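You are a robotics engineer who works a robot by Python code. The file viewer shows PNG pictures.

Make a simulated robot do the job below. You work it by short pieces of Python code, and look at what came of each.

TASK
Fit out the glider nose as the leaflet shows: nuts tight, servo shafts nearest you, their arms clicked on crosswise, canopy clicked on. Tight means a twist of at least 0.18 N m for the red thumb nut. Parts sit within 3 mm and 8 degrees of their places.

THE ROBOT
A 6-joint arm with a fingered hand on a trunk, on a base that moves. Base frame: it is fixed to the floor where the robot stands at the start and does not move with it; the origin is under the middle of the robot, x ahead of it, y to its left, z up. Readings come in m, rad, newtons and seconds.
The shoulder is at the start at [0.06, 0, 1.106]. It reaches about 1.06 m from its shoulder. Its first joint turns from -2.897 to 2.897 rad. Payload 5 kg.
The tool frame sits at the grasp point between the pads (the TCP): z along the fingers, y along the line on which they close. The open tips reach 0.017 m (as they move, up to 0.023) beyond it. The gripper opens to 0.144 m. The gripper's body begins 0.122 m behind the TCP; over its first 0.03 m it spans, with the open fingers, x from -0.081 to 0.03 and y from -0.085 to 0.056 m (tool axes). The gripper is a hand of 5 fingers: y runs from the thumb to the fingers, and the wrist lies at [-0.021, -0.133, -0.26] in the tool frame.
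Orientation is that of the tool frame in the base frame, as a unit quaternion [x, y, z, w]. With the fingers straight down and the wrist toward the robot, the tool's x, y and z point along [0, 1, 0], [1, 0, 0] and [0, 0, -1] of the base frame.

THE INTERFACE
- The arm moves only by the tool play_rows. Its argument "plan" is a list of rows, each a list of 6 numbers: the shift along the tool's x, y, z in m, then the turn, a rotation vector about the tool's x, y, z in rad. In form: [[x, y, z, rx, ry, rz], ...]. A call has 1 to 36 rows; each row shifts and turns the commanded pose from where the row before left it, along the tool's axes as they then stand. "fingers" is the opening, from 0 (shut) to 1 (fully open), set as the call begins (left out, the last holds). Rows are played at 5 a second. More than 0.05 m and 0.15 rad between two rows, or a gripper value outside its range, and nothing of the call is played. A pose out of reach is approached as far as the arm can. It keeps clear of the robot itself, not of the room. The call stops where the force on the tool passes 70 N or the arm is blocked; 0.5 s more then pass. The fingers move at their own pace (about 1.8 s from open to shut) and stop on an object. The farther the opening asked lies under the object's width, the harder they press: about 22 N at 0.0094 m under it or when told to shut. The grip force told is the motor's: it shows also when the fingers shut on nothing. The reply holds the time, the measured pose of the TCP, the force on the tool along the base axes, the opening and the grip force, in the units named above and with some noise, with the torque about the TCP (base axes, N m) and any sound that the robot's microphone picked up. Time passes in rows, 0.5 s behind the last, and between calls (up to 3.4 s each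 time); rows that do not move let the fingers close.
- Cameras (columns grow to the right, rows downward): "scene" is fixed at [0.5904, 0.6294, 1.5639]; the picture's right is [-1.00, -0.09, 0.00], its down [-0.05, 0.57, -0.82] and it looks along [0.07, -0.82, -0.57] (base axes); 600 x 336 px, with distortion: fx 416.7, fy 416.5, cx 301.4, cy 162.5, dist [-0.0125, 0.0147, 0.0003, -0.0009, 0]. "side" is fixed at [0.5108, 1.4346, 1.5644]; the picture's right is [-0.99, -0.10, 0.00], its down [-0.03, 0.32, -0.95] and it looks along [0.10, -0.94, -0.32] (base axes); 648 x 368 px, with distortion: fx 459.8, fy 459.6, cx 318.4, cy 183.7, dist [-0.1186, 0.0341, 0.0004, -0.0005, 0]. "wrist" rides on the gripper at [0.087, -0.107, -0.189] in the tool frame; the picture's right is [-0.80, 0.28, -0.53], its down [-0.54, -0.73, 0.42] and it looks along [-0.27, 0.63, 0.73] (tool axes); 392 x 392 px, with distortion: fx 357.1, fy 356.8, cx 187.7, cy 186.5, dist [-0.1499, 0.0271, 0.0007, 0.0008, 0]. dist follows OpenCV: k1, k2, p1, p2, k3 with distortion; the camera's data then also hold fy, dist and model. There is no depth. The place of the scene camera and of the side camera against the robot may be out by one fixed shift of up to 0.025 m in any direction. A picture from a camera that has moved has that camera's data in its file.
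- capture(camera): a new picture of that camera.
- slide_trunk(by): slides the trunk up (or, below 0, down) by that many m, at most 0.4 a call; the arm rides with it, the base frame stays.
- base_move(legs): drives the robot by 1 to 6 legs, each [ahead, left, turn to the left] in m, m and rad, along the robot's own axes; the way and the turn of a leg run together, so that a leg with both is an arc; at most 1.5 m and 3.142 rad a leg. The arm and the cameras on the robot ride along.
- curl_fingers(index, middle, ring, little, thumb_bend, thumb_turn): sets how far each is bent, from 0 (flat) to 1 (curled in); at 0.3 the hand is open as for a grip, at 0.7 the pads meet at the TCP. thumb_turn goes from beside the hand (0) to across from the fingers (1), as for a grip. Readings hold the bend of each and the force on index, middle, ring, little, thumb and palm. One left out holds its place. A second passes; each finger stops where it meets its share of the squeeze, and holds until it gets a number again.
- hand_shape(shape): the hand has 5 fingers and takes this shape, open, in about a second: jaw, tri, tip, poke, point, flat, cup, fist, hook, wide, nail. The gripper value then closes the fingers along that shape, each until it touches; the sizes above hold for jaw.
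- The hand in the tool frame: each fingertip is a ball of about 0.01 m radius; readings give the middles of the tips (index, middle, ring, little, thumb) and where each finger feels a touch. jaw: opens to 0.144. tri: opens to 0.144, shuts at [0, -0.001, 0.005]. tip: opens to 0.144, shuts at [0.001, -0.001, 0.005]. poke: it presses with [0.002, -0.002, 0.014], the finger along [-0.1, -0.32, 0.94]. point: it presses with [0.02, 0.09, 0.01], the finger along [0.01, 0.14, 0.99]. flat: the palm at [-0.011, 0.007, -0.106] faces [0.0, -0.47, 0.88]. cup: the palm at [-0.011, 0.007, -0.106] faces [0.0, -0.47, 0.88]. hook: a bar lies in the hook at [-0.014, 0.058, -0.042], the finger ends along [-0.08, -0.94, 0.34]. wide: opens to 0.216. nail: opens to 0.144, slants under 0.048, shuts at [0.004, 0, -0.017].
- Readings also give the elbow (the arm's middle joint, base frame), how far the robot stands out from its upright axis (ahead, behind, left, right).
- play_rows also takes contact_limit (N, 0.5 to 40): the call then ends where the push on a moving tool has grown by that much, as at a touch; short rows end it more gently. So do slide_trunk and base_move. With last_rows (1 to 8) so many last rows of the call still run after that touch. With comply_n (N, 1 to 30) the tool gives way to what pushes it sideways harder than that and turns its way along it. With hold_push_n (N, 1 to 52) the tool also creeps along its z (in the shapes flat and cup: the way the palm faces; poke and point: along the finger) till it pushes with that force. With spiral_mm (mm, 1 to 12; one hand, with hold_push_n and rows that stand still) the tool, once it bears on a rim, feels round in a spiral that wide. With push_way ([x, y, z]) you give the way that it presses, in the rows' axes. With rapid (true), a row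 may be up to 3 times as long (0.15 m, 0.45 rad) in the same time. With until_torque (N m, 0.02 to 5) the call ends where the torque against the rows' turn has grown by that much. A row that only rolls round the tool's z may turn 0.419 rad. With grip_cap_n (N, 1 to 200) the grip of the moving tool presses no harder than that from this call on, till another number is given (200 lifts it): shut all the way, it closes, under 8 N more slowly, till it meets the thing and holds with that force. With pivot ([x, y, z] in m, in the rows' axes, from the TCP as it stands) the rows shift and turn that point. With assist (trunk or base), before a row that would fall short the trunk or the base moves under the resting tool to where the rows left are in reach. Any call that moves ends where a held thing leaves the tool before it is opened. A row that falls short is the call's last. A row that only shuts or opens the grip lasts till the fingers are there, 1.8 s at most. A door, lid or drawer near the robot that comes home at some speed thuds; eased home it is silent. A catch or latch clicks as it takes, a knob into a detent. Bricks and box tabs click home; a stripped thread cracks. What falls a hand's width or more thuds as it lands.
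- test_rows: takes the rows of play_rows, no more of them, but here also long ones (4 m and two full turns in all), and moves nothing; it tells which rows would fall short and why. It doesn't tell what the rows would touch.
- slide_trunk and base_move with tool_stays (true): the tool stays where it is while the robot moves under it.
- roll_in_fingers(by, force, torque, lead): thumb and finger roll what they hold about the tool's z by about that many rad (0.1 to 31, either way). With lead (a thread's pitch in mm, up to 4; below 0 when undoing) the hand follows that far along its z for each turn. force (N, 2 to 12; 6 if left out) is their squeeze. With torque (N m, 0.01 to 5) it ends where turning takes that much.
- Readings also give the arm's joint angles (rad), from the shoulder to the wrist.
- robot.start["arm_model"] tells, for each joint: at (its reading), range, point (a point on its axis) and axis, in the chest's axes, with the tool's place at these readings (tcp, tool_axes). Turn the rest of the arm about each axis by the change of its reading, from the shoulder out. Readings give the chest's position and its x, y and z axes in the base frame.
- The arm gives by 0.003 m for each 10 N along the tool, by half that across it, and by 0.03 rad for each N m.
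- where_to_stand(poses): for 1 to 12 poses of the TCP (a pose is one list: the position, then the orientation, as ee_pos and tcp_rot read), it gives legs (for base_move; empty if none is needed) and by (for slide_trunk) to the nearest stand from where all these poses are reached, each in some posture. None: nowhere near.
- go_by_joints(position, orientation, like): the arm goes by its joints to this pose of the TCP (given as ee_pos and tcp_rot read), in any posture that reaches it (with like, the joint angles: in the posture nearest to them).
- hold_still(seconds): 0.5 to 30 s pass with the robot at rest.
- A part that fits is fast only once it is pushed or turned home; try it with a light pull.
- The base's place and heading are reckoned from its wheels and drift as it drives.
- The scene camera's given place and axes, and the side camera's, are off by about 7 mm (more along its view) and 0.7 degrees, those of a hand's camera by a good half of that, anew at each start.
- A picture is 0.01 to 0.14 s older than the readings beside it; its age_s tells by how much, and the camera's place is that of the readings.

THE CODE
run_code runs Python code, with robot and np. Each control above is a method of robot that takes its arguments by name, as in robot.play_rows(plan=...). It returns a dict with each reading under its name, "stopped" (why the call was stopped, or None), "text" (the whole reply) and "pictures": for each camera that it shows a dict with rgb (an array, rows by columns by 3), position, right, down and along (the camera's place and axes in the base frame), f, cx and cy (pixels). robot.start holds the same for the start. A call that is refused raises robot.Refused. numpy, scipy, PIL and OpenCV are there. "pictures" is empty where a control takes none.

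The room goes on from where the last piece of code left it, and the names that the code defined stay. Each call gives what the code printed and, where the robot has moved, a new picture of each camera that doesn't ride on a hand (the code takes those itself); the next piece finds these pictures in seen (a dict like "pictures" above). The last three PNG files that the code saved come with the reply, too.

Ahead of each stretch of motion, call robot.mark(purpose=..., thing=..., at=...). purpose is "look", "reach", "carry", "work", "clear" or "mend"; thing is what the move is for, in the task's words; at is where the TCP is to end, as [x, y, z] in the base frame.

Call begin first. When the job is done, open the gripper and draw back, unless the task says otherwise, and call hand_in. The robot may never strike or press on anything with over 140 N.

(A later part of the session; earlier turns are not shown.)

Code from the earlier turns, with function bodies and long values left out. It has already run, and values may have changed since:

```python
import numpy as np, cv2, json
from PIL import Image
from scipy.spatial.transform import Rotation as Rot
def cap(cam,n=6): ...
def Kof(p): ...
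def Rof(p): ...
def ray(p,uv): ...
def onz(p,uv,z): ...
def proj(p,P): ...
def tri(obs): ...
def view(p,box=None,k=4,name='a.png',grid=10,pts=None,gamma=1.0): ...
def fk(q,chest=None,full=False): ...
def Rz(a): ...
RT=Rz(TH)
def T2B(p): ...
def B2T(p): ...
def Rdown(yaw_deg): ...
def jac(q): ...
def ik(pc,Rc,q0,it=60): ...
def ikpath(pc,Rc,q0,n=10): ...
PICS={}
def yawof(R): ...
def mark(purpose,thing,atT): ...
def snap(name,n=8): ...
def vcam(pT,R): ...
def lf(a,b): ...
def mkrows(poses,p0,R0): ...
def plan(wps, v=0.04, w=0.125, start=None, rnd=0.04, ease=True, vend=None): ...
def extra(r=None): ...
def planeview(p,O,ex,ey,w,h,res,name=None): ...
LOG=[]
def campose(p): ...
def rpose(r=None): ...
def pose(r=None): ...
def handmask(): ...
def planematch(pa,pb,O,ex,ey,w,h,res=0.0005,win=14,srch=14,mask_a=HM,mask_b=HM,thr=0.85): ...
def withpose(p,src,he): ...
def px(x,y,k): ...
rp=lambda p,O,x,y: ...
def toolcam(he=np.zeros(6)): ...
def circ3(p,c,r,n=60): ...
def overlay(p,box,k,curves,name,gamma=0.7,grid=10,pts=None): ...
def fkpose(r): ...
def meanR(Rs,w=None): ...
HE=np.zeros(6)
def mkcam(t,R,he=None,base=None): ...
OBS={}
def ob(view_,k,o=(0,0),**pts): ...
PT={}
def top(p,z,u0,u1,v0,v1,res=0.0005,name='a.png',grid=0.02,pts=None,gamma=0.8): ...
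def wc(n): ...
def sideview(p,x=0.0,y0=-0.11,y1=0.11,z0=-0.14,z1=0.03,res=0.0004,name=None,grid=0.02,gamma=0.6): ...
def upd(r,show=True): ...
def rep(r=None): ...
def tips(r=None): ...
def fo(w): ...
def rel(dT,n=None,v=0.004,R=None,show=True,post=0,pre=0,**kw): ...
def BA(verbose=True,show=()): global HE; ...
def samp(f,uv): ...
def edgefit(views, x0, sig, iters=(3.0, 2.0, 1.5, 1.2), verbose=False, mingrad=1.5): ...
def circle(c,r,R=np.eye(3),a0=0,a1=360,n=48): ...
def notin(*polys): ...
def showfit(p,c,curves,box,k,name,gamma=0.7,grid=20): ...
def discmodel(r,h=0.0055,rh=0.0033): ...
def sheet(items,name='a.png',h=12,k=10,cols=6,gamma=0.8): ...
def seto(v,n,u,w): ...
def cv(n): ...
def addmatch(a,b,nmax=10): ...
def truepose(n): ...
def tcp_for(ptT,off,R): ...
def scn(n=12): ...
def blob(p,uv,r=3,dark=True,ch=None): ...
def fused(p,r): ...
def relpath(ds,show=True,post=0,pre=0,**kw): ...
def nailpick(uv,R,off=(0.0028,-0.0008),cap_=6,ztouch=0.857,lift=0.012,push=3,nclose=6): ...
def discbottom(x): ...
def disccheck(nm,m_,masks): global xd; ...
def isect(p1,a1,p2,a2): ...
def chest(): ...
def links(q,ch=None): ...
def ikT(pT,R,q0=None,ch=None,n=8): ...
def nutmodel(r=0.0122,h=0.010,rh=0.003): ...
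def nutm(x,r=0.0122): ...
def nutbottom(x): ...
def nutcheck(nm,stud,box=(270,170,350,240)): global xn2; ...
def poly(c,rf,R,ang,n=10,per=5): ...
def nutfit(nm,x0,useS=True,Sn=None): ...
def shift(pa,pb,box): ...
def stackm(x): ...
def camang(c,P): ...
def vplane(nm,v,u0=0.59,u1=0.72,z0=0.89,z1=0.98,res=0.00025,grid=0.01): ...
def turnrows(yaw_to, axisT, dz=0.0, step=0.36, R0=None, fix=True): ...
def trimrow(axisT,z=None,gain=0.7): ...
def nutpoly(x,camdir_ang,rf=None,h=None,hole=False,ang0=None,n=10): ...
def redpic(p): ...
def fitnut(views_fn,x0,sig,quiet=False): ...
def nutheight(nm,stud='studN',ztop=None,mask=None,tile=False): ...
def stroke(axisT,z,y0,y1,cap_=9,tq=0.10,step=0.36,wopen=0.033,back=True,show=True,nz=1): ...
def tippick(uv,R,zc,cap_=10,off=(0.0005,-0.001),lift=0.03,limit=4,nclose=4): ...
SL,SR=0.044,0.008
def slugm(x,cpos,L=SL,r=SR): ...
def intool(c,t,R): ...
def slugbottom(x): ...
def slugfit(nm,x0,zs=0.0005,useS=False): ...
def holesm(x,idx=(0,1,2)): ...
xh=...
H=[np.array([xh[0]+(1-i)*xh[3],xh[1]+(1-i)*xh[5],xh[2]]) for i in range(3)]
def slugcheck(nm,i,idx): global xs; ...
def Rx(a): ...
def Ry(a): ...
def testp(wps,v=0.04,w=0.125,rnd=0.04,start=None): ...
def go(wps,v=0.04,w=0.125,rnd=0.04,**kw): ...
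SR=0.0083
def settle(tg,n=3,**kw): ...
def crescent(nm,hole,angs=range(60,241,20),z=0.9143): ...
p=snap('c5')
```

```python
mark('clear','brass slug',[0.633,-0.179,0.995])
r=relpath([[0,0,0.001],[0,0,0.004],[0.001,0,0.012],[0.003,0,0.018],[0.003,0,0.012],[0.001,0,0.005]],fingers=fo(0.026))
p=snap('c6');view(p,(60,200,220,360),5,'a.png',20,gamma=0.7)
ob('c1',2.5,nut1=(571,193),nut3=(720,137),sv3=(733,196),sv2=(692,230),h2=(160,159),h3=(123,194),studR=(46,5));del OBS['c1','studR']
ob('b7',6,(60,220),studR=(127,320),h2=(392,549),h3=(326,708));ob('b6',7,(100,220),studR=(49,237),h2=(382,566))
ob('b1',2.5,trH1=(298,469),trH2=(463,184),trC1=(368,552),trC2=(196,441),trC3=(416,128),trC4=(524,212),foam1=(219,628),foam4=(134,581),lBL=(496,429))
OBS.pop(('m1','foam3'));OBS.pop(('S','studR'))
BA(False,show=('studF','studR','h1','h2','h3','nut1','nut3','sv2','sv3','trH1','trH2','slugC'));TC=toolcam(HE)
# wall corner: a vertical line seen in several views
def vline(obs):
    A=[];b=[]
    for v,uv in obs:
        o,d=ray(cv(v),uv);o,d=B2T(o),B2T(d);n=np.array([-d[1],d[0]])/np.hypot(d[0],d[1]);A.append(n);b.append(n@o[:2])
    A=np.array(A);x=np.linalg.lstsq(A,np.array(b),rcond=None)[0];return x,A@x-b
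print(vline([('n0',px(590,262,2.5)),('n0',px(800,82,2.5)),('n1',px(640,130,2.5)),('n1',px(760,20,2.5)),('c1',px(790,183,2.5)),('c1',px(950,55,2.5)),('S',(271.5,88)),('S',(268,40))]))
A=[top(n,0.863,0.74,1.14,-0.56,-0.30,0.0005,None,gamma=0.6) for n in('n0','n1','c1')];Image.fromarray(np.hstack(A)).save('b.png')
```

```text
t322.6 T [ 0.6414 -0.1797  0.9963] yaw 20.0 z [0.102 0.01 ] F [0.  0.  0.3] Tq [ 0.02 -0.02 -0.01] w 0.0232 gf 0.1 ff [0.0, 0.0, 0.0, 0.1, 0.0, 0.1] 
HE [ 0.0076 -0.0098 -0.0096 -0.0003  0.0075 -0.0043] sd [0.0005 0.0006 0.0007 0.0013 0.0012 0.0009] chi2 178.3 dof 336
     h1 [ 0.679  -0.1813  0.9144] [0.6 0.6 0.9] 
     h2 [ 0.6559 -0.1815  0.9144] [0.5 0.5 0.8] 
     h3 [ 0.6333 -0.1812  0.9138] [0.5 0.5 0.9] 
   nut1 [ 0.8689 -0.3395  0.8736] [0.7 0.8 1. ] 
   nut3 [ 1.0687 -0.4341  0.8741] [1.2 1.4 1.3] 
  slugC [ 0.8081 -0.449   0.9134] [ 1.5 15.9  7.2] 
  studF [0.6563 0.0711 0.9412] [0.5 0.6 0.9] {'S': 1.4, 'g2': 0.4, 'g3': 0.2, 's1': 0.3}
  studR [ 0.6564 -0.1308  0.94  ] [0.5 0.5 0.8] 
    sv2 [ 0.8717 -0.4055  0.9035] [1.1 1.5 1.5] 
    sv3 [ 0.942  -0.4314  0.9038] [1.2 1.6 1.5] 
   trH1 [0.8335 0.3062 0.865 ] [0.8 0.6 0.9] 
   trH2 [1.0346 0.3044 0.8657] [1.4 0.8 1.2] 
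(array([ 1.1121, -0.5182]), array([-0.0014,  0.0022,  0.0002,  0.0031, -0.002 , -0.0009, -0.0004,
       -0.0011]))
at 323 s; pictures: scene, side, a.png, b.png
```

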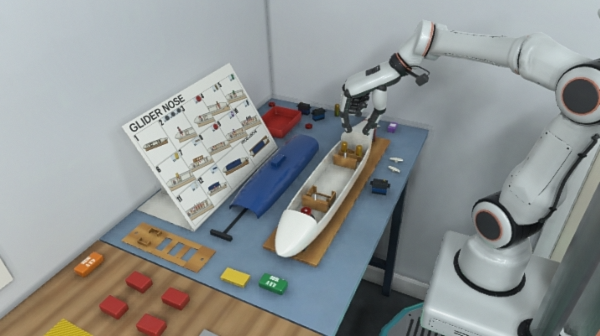

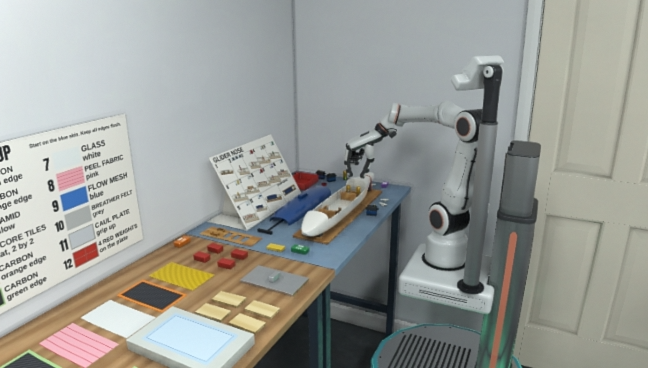

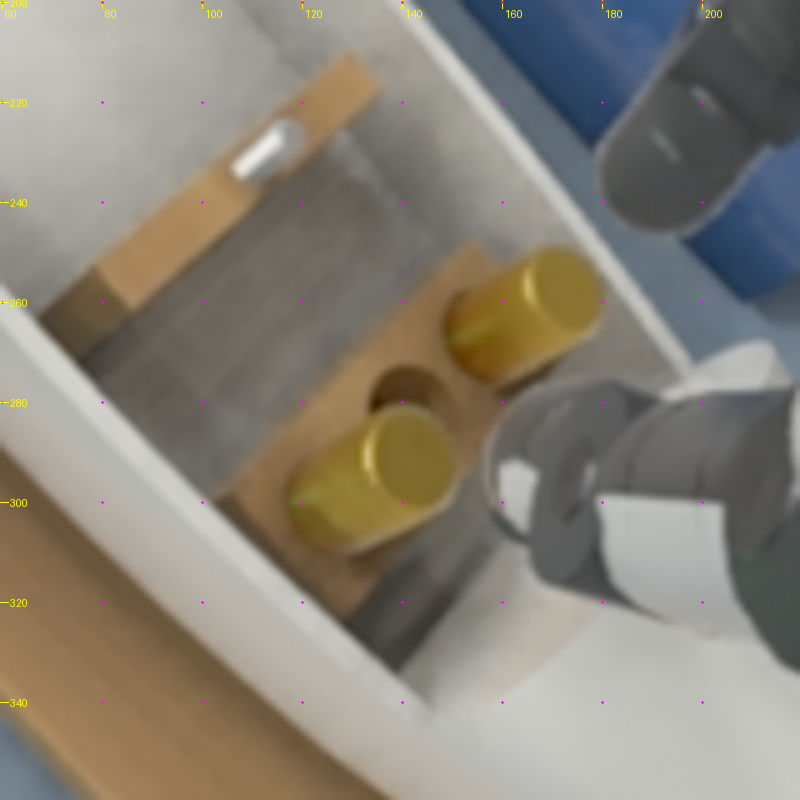

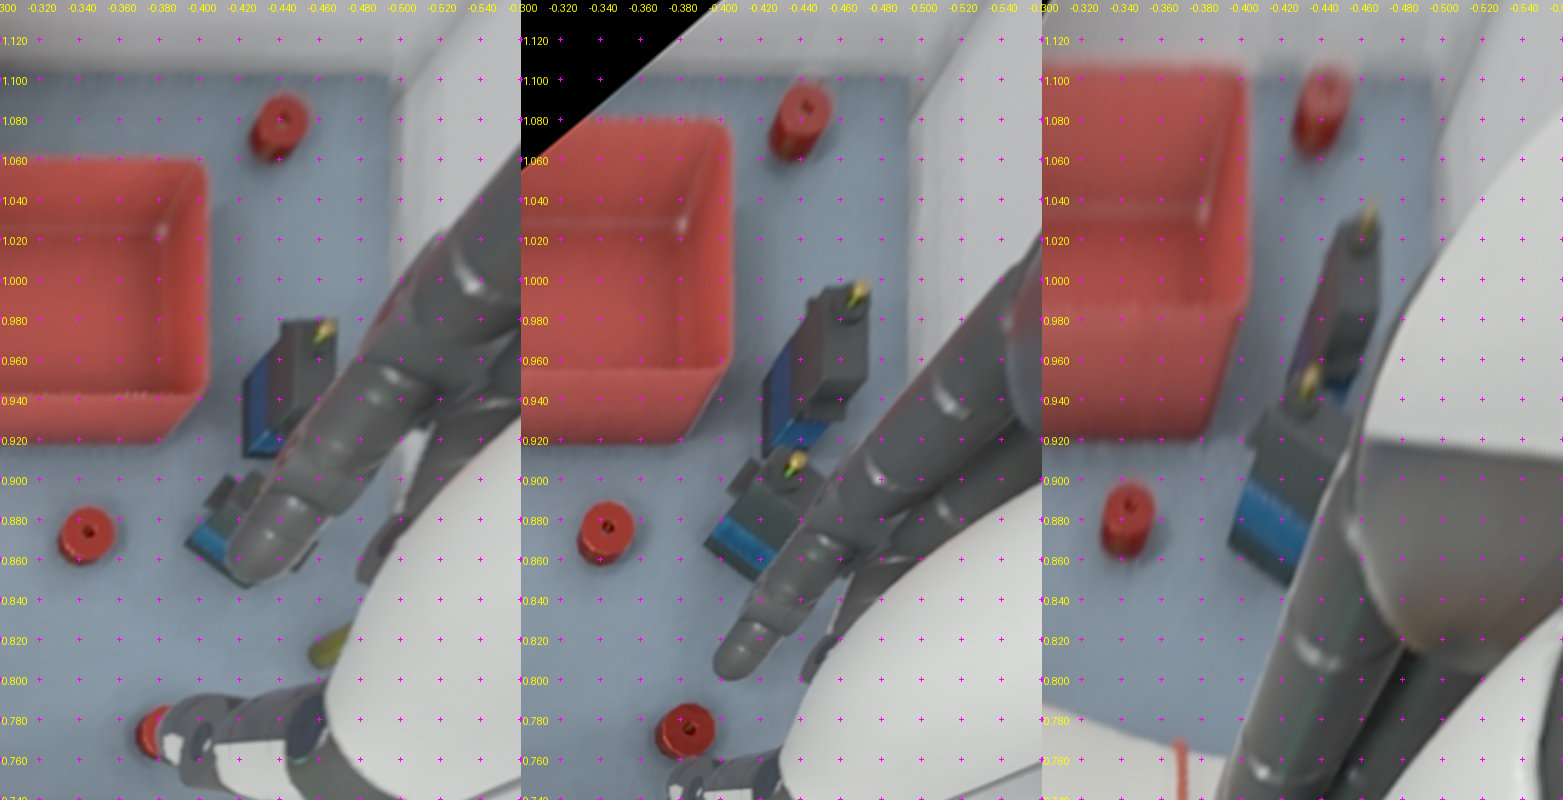

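```python
def handpts(w,shape='tip'):
    h=w/2;S=[]
    def cap_(a,b,ra,rb,nm,n=4):
        for s in np.linspace(0,1,n): S.append((np.array(a)*(1-s)+np.array(b)*s,ra*(1-s)+rb*s,nm))
    if shape=='tip':
        it,dip,pip=(0,h+0.01,0.005),(0.003,0.8*h+0.026,-0.016),(0.006,0.55*h+0.040,-0.045)
        tt,ip,mcp=(0,-h-0.01,0.004),(0,-0.9*h-0.024,-0.02),(0.003,-0.5*h-0.040,-0.06)
    else:
        it,dip,pip=(0.002,h+0.01,-0.016),(0.004,h+0.030,-0.028),(0.007,0.8*h+0.050,-0.052)
        tt,ip,mcp=(0.003,-h-0.01,-0.018),(0.003,-h-0.041,-0.026),(0.003,-0.7*h-0.05,-0.066)
    cap_(it,dip,0.01,0.0095,'idx1');cap_(dip,pip,0.0095,0.0105,'idx2');cap_(pip,(0.011,0.045,-0.092),0.0105,0.013,'idx3')
    cap_(tt,ip,0.01,0.012,'th1');cap_(ip,mcp,0.012,0.014,'th2');cap_(mcp,(0.005,-0.03,-0.115),0.016,0.026,'th3')
    for x,dz in((-0.015,0),(-0.038,0.005),(-0.06,0.018)):
        cap_((x,0.047,-0.042-dz),(x,0.011,-0.041-dz),0.0105,0.0105,'curl');cap_((x,0.047,-0.042-dz),(x-0.003,0.045,-0.092-dz/2),0.0105,0.013,'curlP');cap_((x,0.011,-0.041-dz),(x,-0.006,-0.067-dz),0.01,0.01,'curlT',3)
    for x in(-0.064,-0.04,-0.015,0.012): cap_((x,0.035,-0.102),(x*0.7-0.006,-0.06,-0.165),0.018,0.022,'palm',6)
    cap_((-0.021,-0.075,-0.183),(-0.021,-0.11,-0.23),0.04,0.05,'flange',3);S.append((np.array([-0.021,-0.133,-0.26]),0.09,'wrist'))
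    cap_((0.095,-0.12,-0.2),(0.02,-0.095,-0.205),0.025,0.015,'cam')
    return np.array([s[0] for s in S]),np.array([s[1] for s in S]),[s[2] for s in S]
def boxd(P,c,half,ang=0):
    d=np.abs((P-c)@Rz(np.radians(ang)))-half;return np.linalg.norm(np.maximum(d,0),axis=1)+np.minimum(d.max(1),0)
def B_(u0,u1,v0,v1,z1,z0=0.8): return (np.array([u0+u1,v0+v1,z0+z1])/2,np.abs([u1-u0,v1-v0,z1-z0])/2,0)
def Bc(u,v,lu,lv,z1,ang=0,z0=0.8): return (np.array([u,v,(z0+z1)/2]),np.array([lu,lv,z1-z0])/2,ang)
OBST={'wallR':B_(-1,2,-0.8,-0.515,3),'wallB':B_(1.11,1.5,-1,2,3),'table':B_(0.49,1.11,-0.5,1.5,0.863),'board':B_(0.586,0.724,-0.362,0.22,0.871),
 'redbox':B_(0.918,1.036,-0.388,-0.235,0.897),'sv2':Bc(0.864,-0.415,0.022,0.052,0.9,-35),'sv3':Bc(0.932,-0.432,0.052,0.021,0.9),'slugC':Bc(0.813,-0.462,0.016,0.016,0.907),
 'hoodN':B_(0.612,0.70,0.156,0.23,0.953),'hoodR1':B_(0.612,0.70,-0.28,-0.217,0.958),'hoodR2':B_(0.625,0.687,-0.35,-0.28,0.953),'tail':B_(0.637,0.675,-0.42,-0.35,0.95,0.9),
 'rimN':B_(0.604,0.614,-0.217,0.156,0.928),'rimF':B_(0.698,0.708,-0.217,0.156,0.928),'canopy':B_(0.785,0.895,-0.24,0.135,0.90),
 'slug1':Bc(0.679,-0.1815,0.015,0.015,0.94),'slug3':Bc(0.633,-0.1815,0.015,0.015,0.94),'studR':Bc(0.6564,-0.131,0.005,0.005,0.941),'studF':Bc(0.6564,0.071,0.005,0.005,0.941)}
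def leafd(P):
    n=np.array([-0.85,0,0.527]);d=(P-PT['lBL'])@n;s=(P-PT['lBL'])@np.array([0.527,0,0.85])
    return np.sqrt(np.maximum(np.abs(d+0.003)-0.003,0)**2+np.maximum(np.maximum(-s,s-0.31),0)**2+np.maximum(np.maximum(P[:,1]-0.241,-0.18-P[:,1]),0)**2)
def clear(pT,R,w,shape='tip',skip=(),thr=0.02,pr=True):
    X,rad,nm=handpts(w,shape);P=np.array(pT)+(X@R.T)@RT;out=[]
    for k,b in list(OBST.items())+[('leaflet',None)]:
        if k in skip: continue
        d=(leafd(P) if b is None else boxd(P,*b))-rad;i=d.argmin();out.append((round(float(d[i])*1000),k,nm[i]))
    out.sort()
    if pr: print('  clear:',[o for o in out if o[0]<thr*1000])
    return out
def pathclear(wps,w,shape='tip',skip=(),thr=0.02,**kw):
    best={}
    for p,R in plan(wps,**kw):
        for d,k,n in clear(B2T(p),R,w,shape,skip,pr=False):
            if k not in best or d<best[k][0]: best[k]=(d,k,n)
    print('  path clear:',sorted(o for o in best.values() if o[0]<thr*1000))
Rc=Rdown(-8)@Rx(-0.08)@Ry(-0.52);tC=tcp_for([0.813,-0.462,0.8995],[0,-0.002,0.005],Rc)
clear(tC,Rc,0.03,skip=('slugC',));print(ikT(tC,Rc))
for yaw in(-55,-62,-70):
    Rp=Rdown(yaw)@Rx(-0.08)@Ry(-0.52);tP=tcp_for(H[1]+[0,0,0.0365-0.011],[0,-0.002,0.005],Rp);print(yaw,ikT(tP,Rp));clear(tP,Rp,0.024)
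wps=[([0.70,-0.25,1.02],Rdown(8)@Rx(-0.08)@Ry(-0.15)),(tC+[0,0.03,0.10],Rc),(tC+[0,0.008,0.04],Rc)]
print(testp(wps));pathclear(wps,0.03)
```

```text
clear: [(13, 'sv2', 'idx1'), (17, 'wallR', 'curl')]
(array([ 0.5501,  0.283 ,  0.    ,  1.6981, -0.4309,  0.3563, -0.3819]), True, np.float64(0.0414162833755765))
-55 (array([-0.1354,  0.0024,  0.    ,  1.9404, -1.3913,  1.6572,  0.6991]), True, np.float64(0.12968025832027466))
  clear: [(0, 'slug3', 'th1'), (3, 'slug1', 'idx1'), (4, 'hoodR1', 'idx1'), (11, 'studR', 'th1')]
-62 (array([-0.1239,  0.0635,  0.    ,  1.8715, -1.4094,  1.7697,  0.7107]), True, np.float64(0.1254626479112426))
  clear: [(0, 'hoodR1', 'idx1'), (2, 'slug3', 'th1'), (5, 'slug1', 'idx1'), (10, 'studR', 'th1')]
-70 (array([-0.1053,  0.1307,  0.    ,  1.7919, -1.4313,  1.8976,  0.7165]), True, np.float64(0.1192211622892431))
  clear: [(-4, 'hoodR1', 'idx1'), (5, 'slug3', 'th1'), (7, 'slug1', 'idx1'), (9, 'studR', 'th1')]
(True, 'every row is in reach\n')
  path clear: []
at 323 s; pictures: scene, side
```

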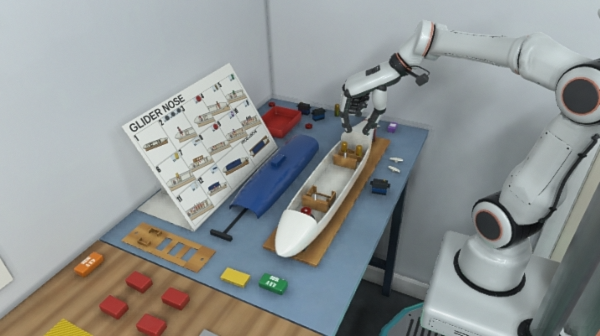

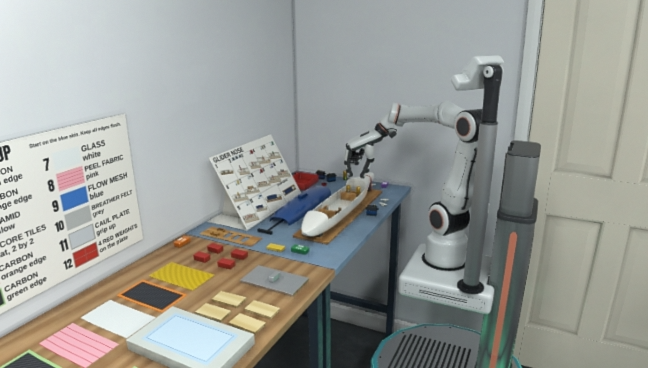

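```python
Rc=Rdown(-6)@Rx(-0.08)@Ry(-0.49);tC=tcp_for([0.813,-0.462,0.901],[0,-0.002,0.005],Rc)
mark('reach','brass slug',tC)
wps=[([0.70,-0.25,1.02],Rdown(8)@Rx(-0.08)@Ry(-0.15)),(tC+[0,0.03,0.10],Rc),(tC+[0,0.008,0.035],Rc)]
r=go(wps,v=0.035,rnd=0.025,fingers=fo(0.030))
p=snap('d1');view(p,None,2.5,'a.png',20,gamma=0.8)
def slugtable(nm,uv):
    p=PICS[nm];c=wc(nm);m_=lambda y:slugm(np.r_[T2B([y[0],y[1],0.863+SL]),np.pi,0],c['position'],SL,SR)
    y,_=edgefit([(p,c,m_,notin([(155,296),(158,282),(170,276),(225,276),(225,330),(155,330)],[(178,235),(185,215),(215,215),(205,245),(185,247)]))],uv,[.003,.003],iters=(5.,3.,2.,1.2),verbose=True)
    showfit(p,c,m_(y),(110,200,230,320),7,'b.png');return y
y=slugtable('d1',[0.813,-0.462])
```

```text
t326.0 T [ 0.8158 -0.4503  0.9411] yaw -5.9 z [ 0.021 -0.48 ] F [-0.7 -0.3  0.5] Tq [-0.02 -0.04  0.02] w 0.0293 gf 0.1 ff [0.0, 0.0, 0.0, 0.0, 0.0, 0.1] 
fit [ 0.8124 -0.4597] sd [0.0001 0.0001] n 60 med px 0.19202375476865177
at 326 s; pictures: scene, side, a.png, b.png
```

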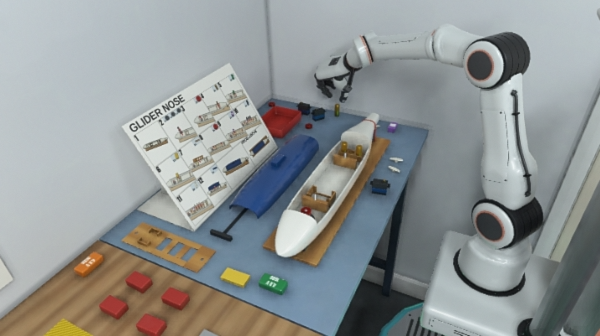

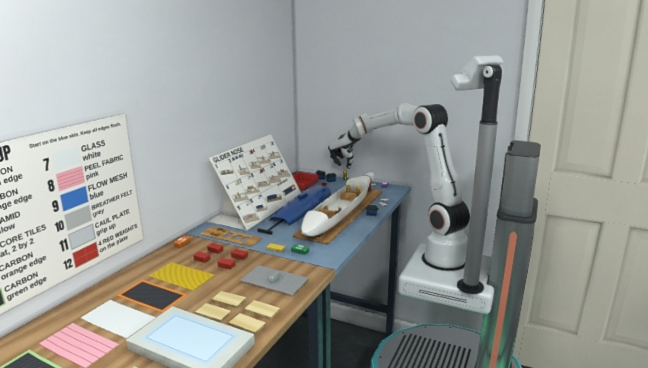

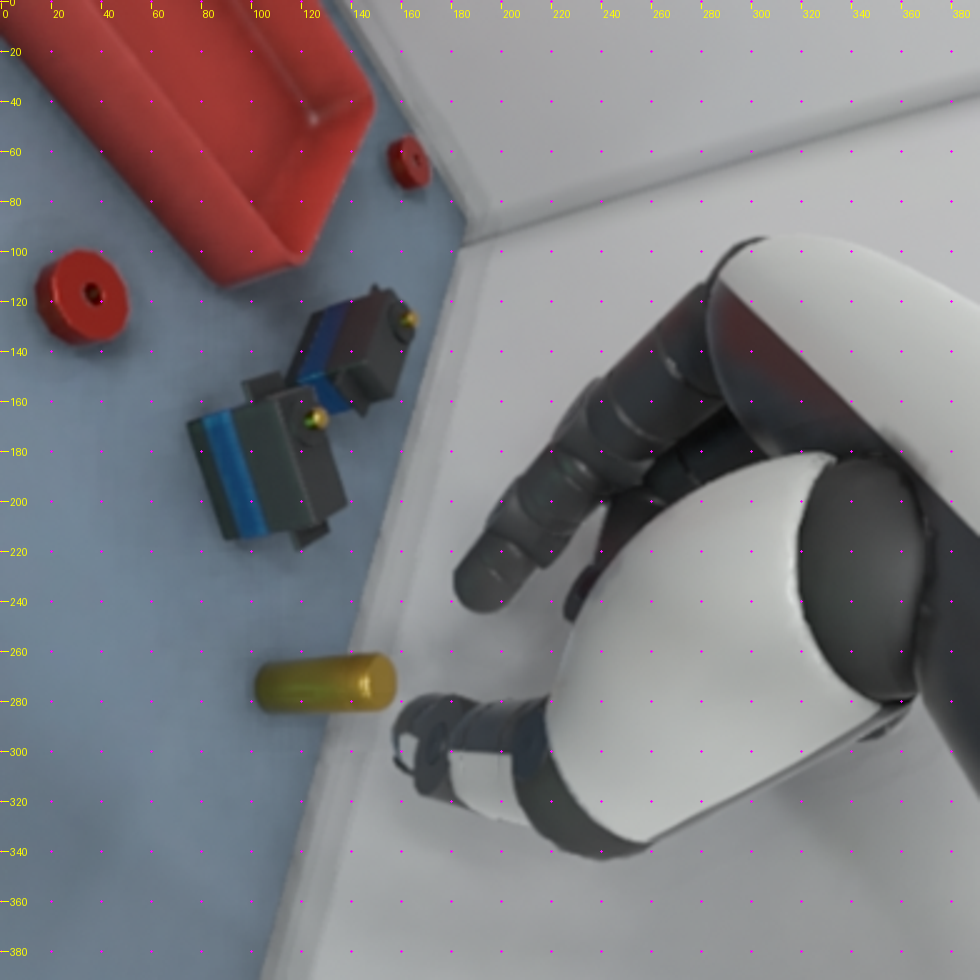

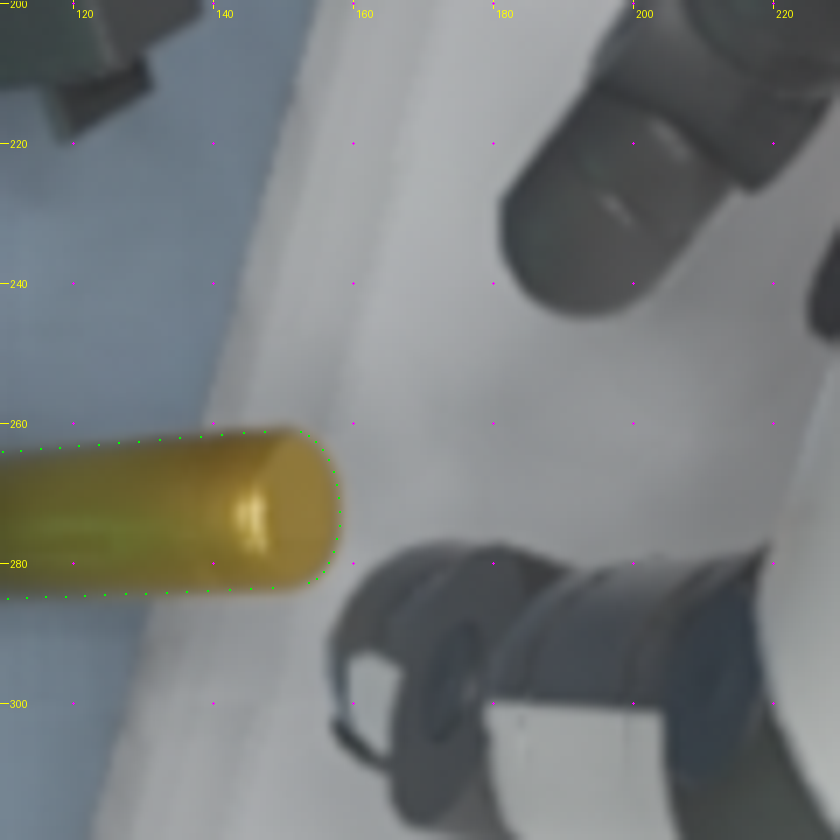

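```python
r=tippick((0.8125,-0.4603),Rc,0.901,lift=0.02,off=(0.0005,-0.002))
p=snap('d2');t,R=pose();a=R.T@np.array([0,0,-1.]);rv=np.cross([0,0,1],a);rv*=np.arcsin(np.linalg.norm(rv))/np.linalg.norm(rv)
x0=np.r_[np.array([0.0005,-0.002,0.005])-a*0.006,rv[:2]];print(x0)
xs=slugfit('d2',x0,useS=True);showfit(p,TC,slugm(xs,TC['position']),(110,220,220,310),8,'a.png')
print('axis',B2T(R@Rot.from_rotvec([xs[3],xs[4],0]).as_matrix()[:,2]))
view(scn(),(310,75,370,130),12,'b.png',gamma=0.7)
```

```text
t329.4 T [ 0.8124 -0.4597  0.9063] yaw -5.9 z [ 0.022 -0.48 ] F [ 1.5 -0.6  0.4] Tq [-0.   -0.02 -0.03] w 0.013 gf 9.8 ff [9.5, 0.0, 0.1, 0.0, 9.5, 0.1] 
    ['mean force: [-0.12, 0.03, 0.28]', 'touch: [[0.0013, 0.0092, 0.0057], -, -, -, [0.001, -0.0087, 0.0041]]']
tips [0.0008, 0.0171, 0.0062] [-0.0004, -0.0169, 0.0039] mid [-0.012, -0.0043, -0.0822]
t330.4 T [ 0.8145 -0.4593  0.9252] yaw -5.9 z [ 0.021 -0.478] F [ 0.1  1.1 -1. ] Tq [ 0.05 -0.02 -0.02] w 0.013 gf 9.5 ff [9.5, 0.0, 0.1, 0.0, 9.6, 0.1] 
    ['touch: [[0.0007, 0.0098, 0.0065], -, -, -, [0.0008, -0.0087, 0.0035]]']
tips [0.0008, 0.0171, 0.0062] [-0.0004, -0.0169, 0.0039] mid [-0.013, -0.0037, -0.0834]
[-0.0023 -0.0015 -0.0003  0.0838  0.4922]
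fit [ 0.0005  0.0004 -0.0006  0.1193  0.5163] sd [0.0003 0.0004 0.0005 0.0102 0.0115] n 73 med px 0.25761650743327325
axis [-0.0308  0.0285 -0.9991]
at 330 s; pictures: scene, side, a.png, b.png
```

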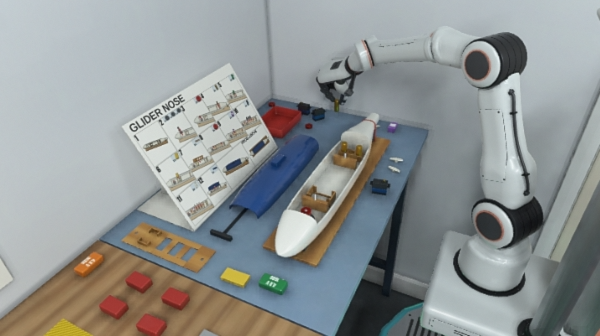

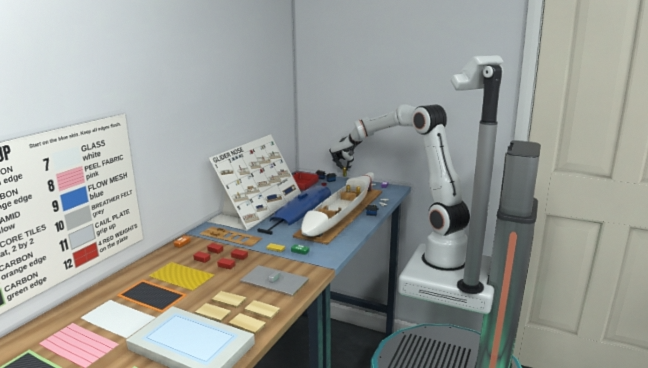

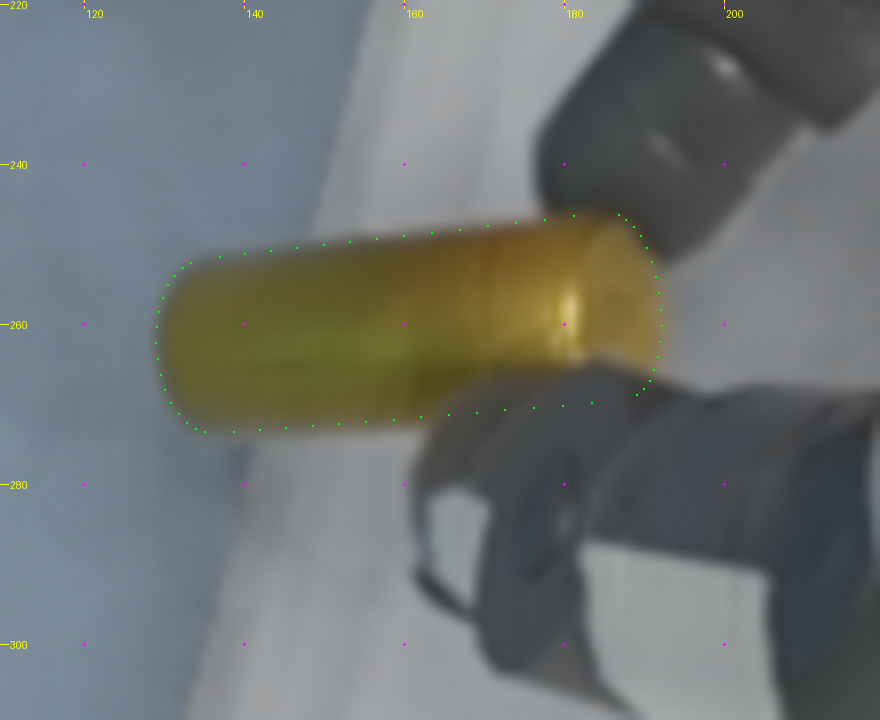

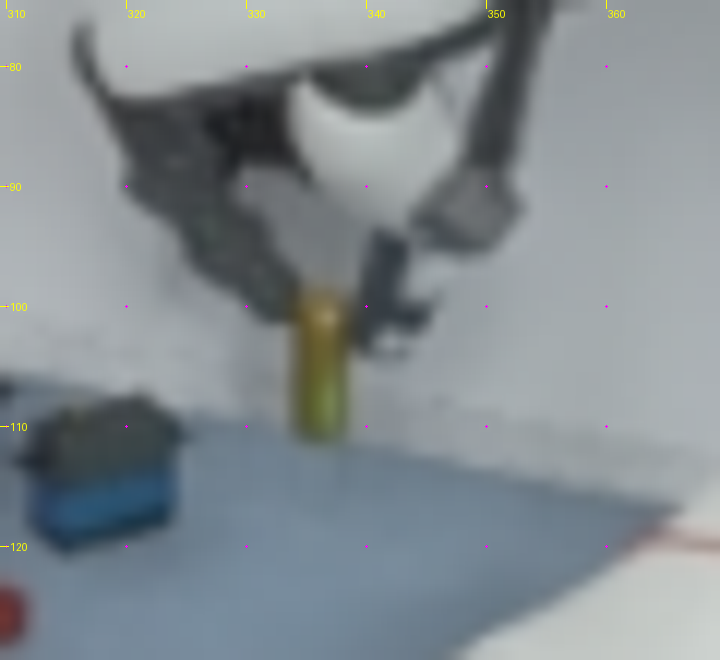

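```python
xs=slugfit('d2',xs,zs=0.001)
def upright(yaw,x): return Rdown(yaw)@Rot.from_rotvec([x[3],x[4],0]).as_matrix().T
Rp=upright(-58,xs);tg_=tcp_for(H[1]+[0,0,0.0055],slugbottom(xs),Rp);print(yawof(Rp),tg_)
clear(tg_-[0,0,0.013],Rp,0.022)
mark('carry','brass slug',tg_-[0,0,0.014])
wps=[([0.812,-0.44,1.0],Rc),([0.74,-0.29,1.04],upright(-30,xs)),(tg_+[0.003,-0.003,0.065],Rp),(tg_+[0,0,0.03],None),(tg_+[0,0,0.008],None)]
pathclear(wps,0.013,skip=('slugC',))
r=go(wps,v=0.03,rnd=0.02,show=False);r=settle(tg_,4)
del OBST['slugC']
p=snap('d3');c=wc('d3');t,R=pose()
overlay(p,(90,210,220,320),7,[proj(c,L) for L in holesm(xh)]+[proj(TC,L) for L in slugm(xs,TC['position'])],'a.png',grid=20)
Sn=scn();overlay(Sn,(320,110,390,180),10,[proj(Sn,(L@R.T+t)[::2]) for L in slugm(xs,(Sn['position']-t)@R)],'b.png')
```

```text
fit [ 0.0009 -0.0001 -0.0013  0.1116  0.5075] sd [0.0005 0.0006 0.0009 0.0126 0.0141] n 48 med px 0.27468028796397903
-56.4049462651527 [ 0.6552 -0.1827  0.9631]
  clear: [(-1, 'slug3', 'th1'), (4, 'hoodR1', 'idx1'), (6, 'slug1', 'idx1'), (17, 'studR', 'th1')]
  path clear: [(12, 'hoodR1', 'idx1'), (16, 'slug3', 'th1')]
t335.8 T [ 0.6545 -0.1855  0.9633] yaw -56.3 z [-0.351 -0.344] F [ 0.3  0.1 -0.8] Tq [-0.01 -0.    0.  ] w 0.013 gf 10.3 ff [9.4, 0.0, 0.0, 0.0, 9.5, 0.1] 
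    ['touch: [[0.001, 0.0088, 0.0048], -, -, -, [0.0005, -0.0091, 0.0044]]']
at 336 s; pictures: scene, side, a.png, b.png
```

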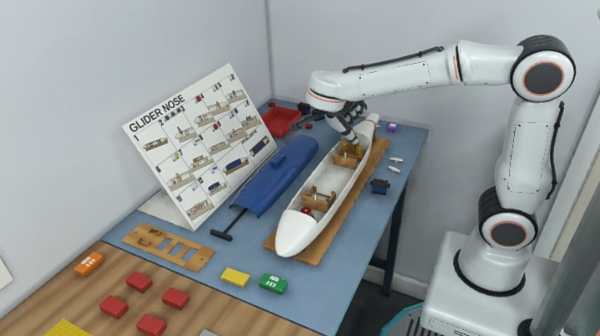

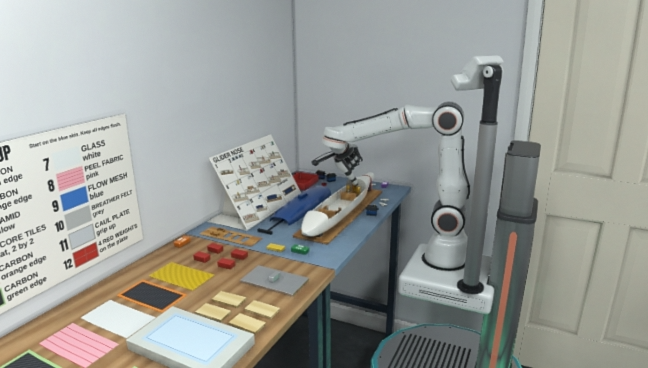

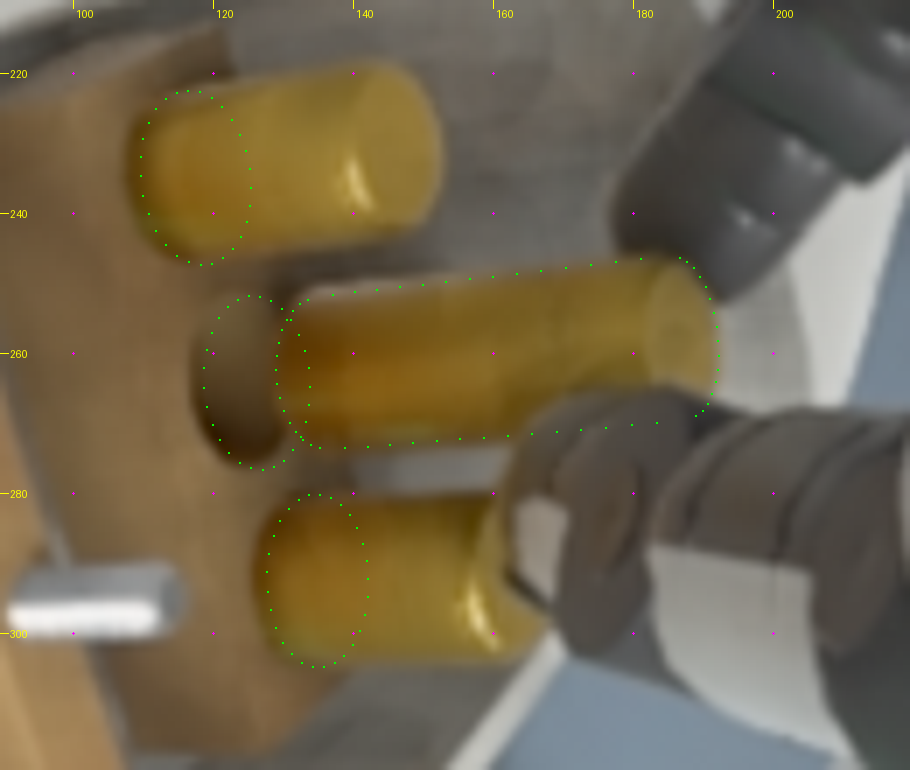

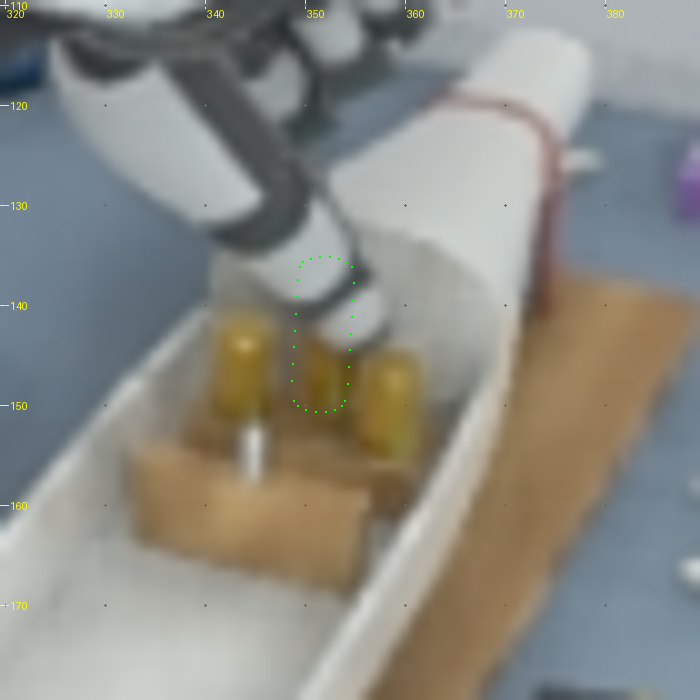

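```python
def slugoff(nm,i,zb=0.915,angs=(-70,70),refit=True):
    global xs
    p=PICS[nm];c=wc(nm);t,R=fused(p,p['r'])
    if refit: xs=slugfit(nm,xs,zs=0.0003)
    a=camang(c,H[i]);m_=lambda y:[circle(T2B([y[0],y[1],zb]),0.0091,np.eye(3),a+angs[0],a+angs[1],24)]
    y,_=edgefit([(p,c,m_,None)],H[i][:2],[.003,.003],iters=(3,2,1.2),verbose=True);b=B2T(t+R@slugbottom(xs))
    print('slug bottom',b,'hole',y,'axis',B2T(R@Rot.from_rotvec([xs[3],xs[4],0]).as_matrix()[:,2]))
    overlay(p,(100,235,170,290),12,[proj(c,L) for L in m_(y)]+[proj(TC,L) for L in slugm(xs,TC['position'])],'a.png',grid=20)
    return np.r_[y,zb]-b
print(slugoff('d3',1,angs=(-80,80)))
for a,b,c in LOG[-2:]: print(B2T(a[0]),B2T(b[0]),B2T(c[0]))
```

```text
fit [ 0.0006 -0.0003 -0.0014  0.1077  0.5418] sd [0.0003 0.0003 0.0003 0.0106 0.0115] n 44 med px 0.30851698120168985
fit [ 0.6579 -0.1787] sd [0.0001 0.0001] n 24 med px 0.09204040954373847
slug bottom [ 0.6567 -0.1836  0.9202] hole [ 0.6579 -0.1787] axis [ 0.0338  0.02   -0.9992]
[ 0.0011  0.0049 -0.0052]
[ 0.656  -0.1801  0.971 ] [ 0.6566 -0.1804  0.9707] [ 0.6541 -0.1811  0.9716]
[ 0.655  -0.1864  0.963 ] [ 0.6556 -0.1861  0.963 ] [ 0.6529 -0.1857  0.9637]
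at 336 s; pictures: a.png
```

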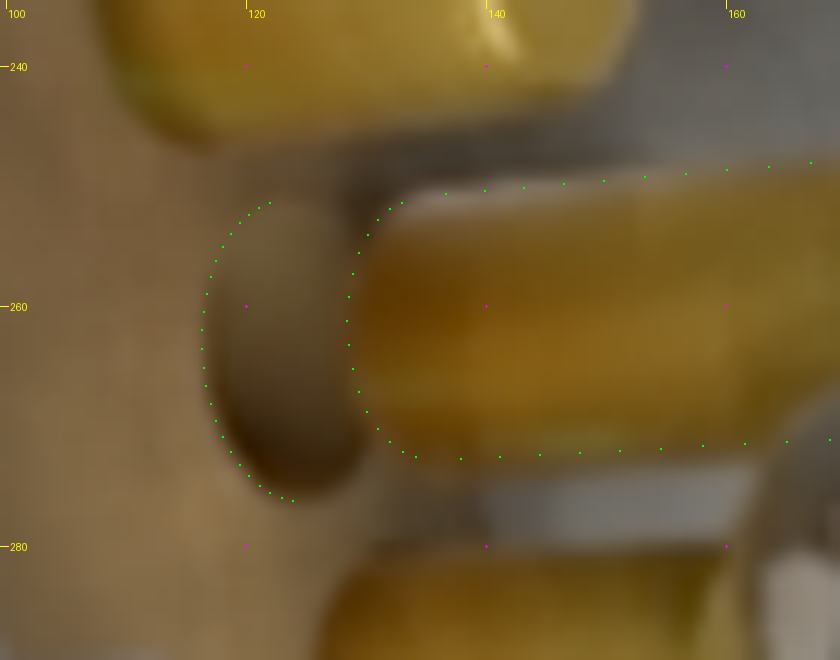

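```python
r=relpath([[0.0002,0.0016,-0.0005],[0.0001,0.0016,-0.001]]+[[0,0,-0.0015]]*9,contact_limit=3.5)
p=snap('d4');print(slugoff('d4',1,angs=(-80,80),refit=False))
```

```text
t337.9 T [ 0.6542 -0.1822  0.9586] yaw -56.3 z [-0.351 -0.343] F [ 1.   0.1 -0.1] Tq [ 0.02  0.01 -0.03] w 0.013 gf 10.1 ff [9.8, 0.0, 0.0, 0.0, 9.7, 0.1] STOP:stopped in row 8: the force on the tool changed by as much as was asked; the commanded pose now lies on the row's line, as far along as the tool got
    ['touch: [[0.0007, 0.0089, 0.0049], -, -, -, [0.0009, -0.008, 0.0037]]', "stopped in row 8: the force on the tool changed by as much as was asked; the commanded pose now lies on the row's line, as far along as the tool got"]
fit [ 0.6569 -0.1785] sd [0.0001 0.0001] n 24 med px 0.08340699366566365
slug bottom [ 0.6565 -0.1803  0.9155] hole [ 0.6569 -0.1785] axis [ 0.0342  0.0208 -0.9992]
[ 0.0004  0.0018 -0.0005]
at 338 s; pictures: scene, side, a.png
```

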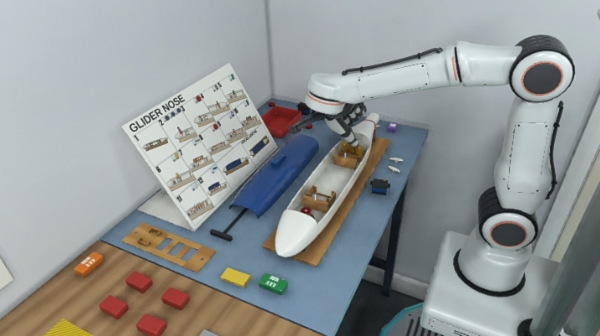

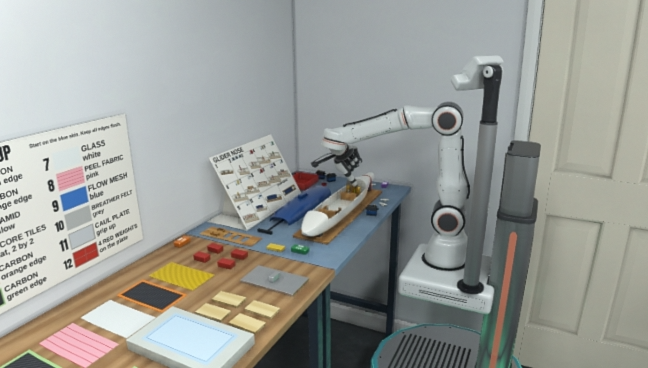

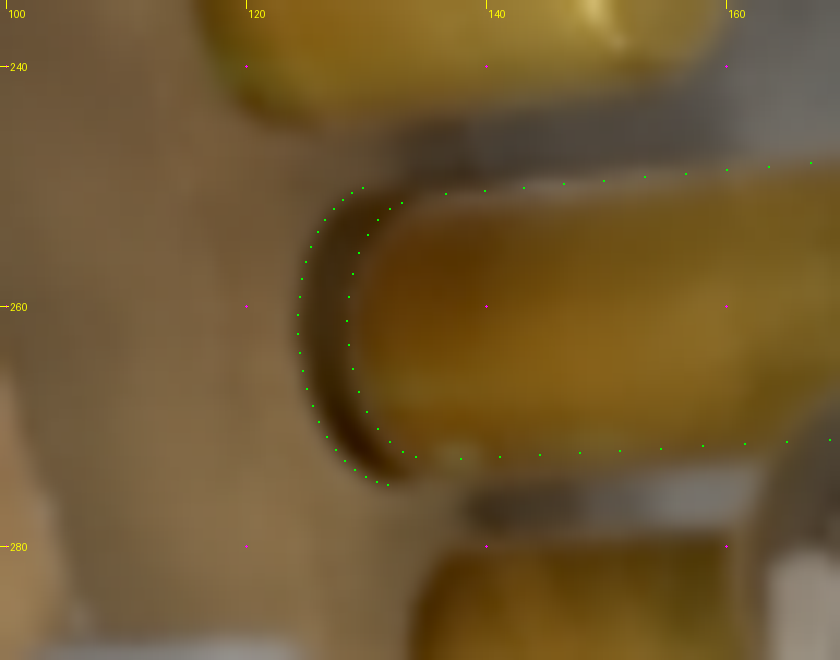

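```python
r=relpath([[0.0005,0.0013,0.0008],[0.0005,0.0012,0]]+[[0,0,-0.0015]]*7,contact_limit=3.5)
p=snap('d5');view(p,(90,210,220,320),7,'a.png',20,gamma=0.7)
```

```text
t340.2 T [ 0.6553 -0.1791  0.9483] yaw -56.4 z [-0.352 -0.344] F [-0.9  0.8 -1.9] Tq [-0.01 -0.03  0.02] w 0.0121 gf 9.7 ff [9.3, 0.0, 0.1, 0.0, 9.5, 0.0] 
    ['touch: [[0.0017, 0.0089, 0.0059], -, -, -, [0.0021, -0.009, 0.0053]]']
at 340 s; pictures: scene, side, a.png
```

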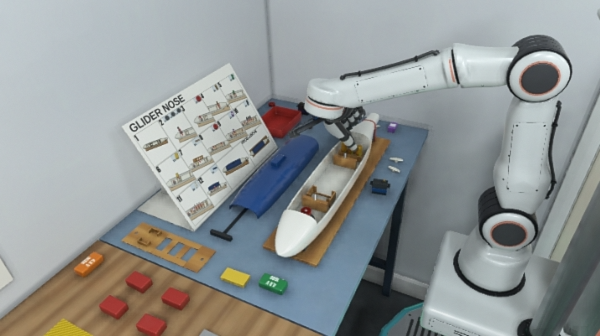

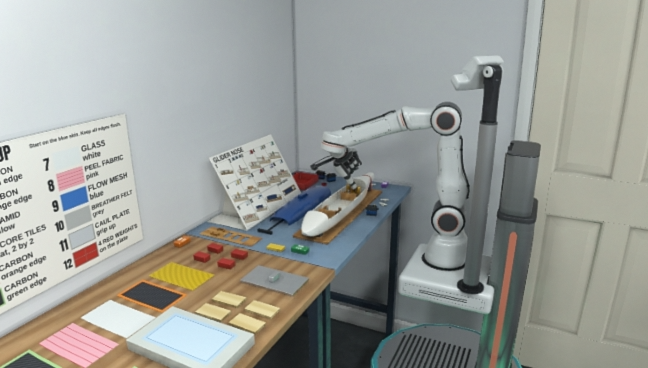

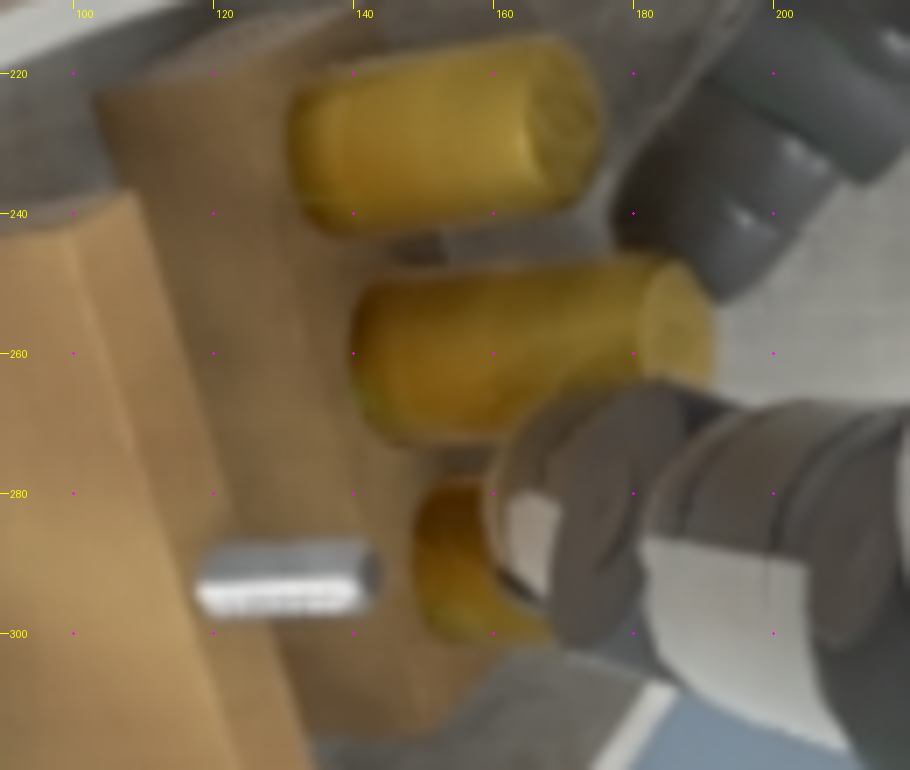

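```python
mark('clear','brass slug',[0.657,-0.175,1.0])
r=relpath([[0,0,0.001],[0,0,0.003],[0.001,0.001,0.010],[0.001,0.002,0.018],[0.001,0.003,0.014],[0,0.001,0.006]],fingers=fo(0.022))
p=snap('d6');view(p,(60,190,220,340),5,'a.png',20,gamma=0.7)
A=[top(n,0.88,0.60,0.78,0.26,0.35,0.0002,None,grid=0.01) for n in('w1','S','g4','b1')];Image.fromarray(np.hstack(A)).save('b.png')
A=[top(n,0.915,0.605,0.705,-0.005,0.09,0.00016,None,grid=0.01) for n in('g2','g3','n6')];Image.fromarray(np.hstack(A)).save('c.png')
```

```text
t341.9 T [ 0.6569 -0.1733  1.0019] yaw -56.3 z [-0.351 -0.346] F [-0.9  0.5  0. ] Tq [ 0.02 -0.    0.01] w 0.0195 gf 0.0 ff [0.0, 0.0, 0.0, 0.1, 0.1, 0.0]
at 342 s; pictures: scene, side, a.png, b.png, c.png
```

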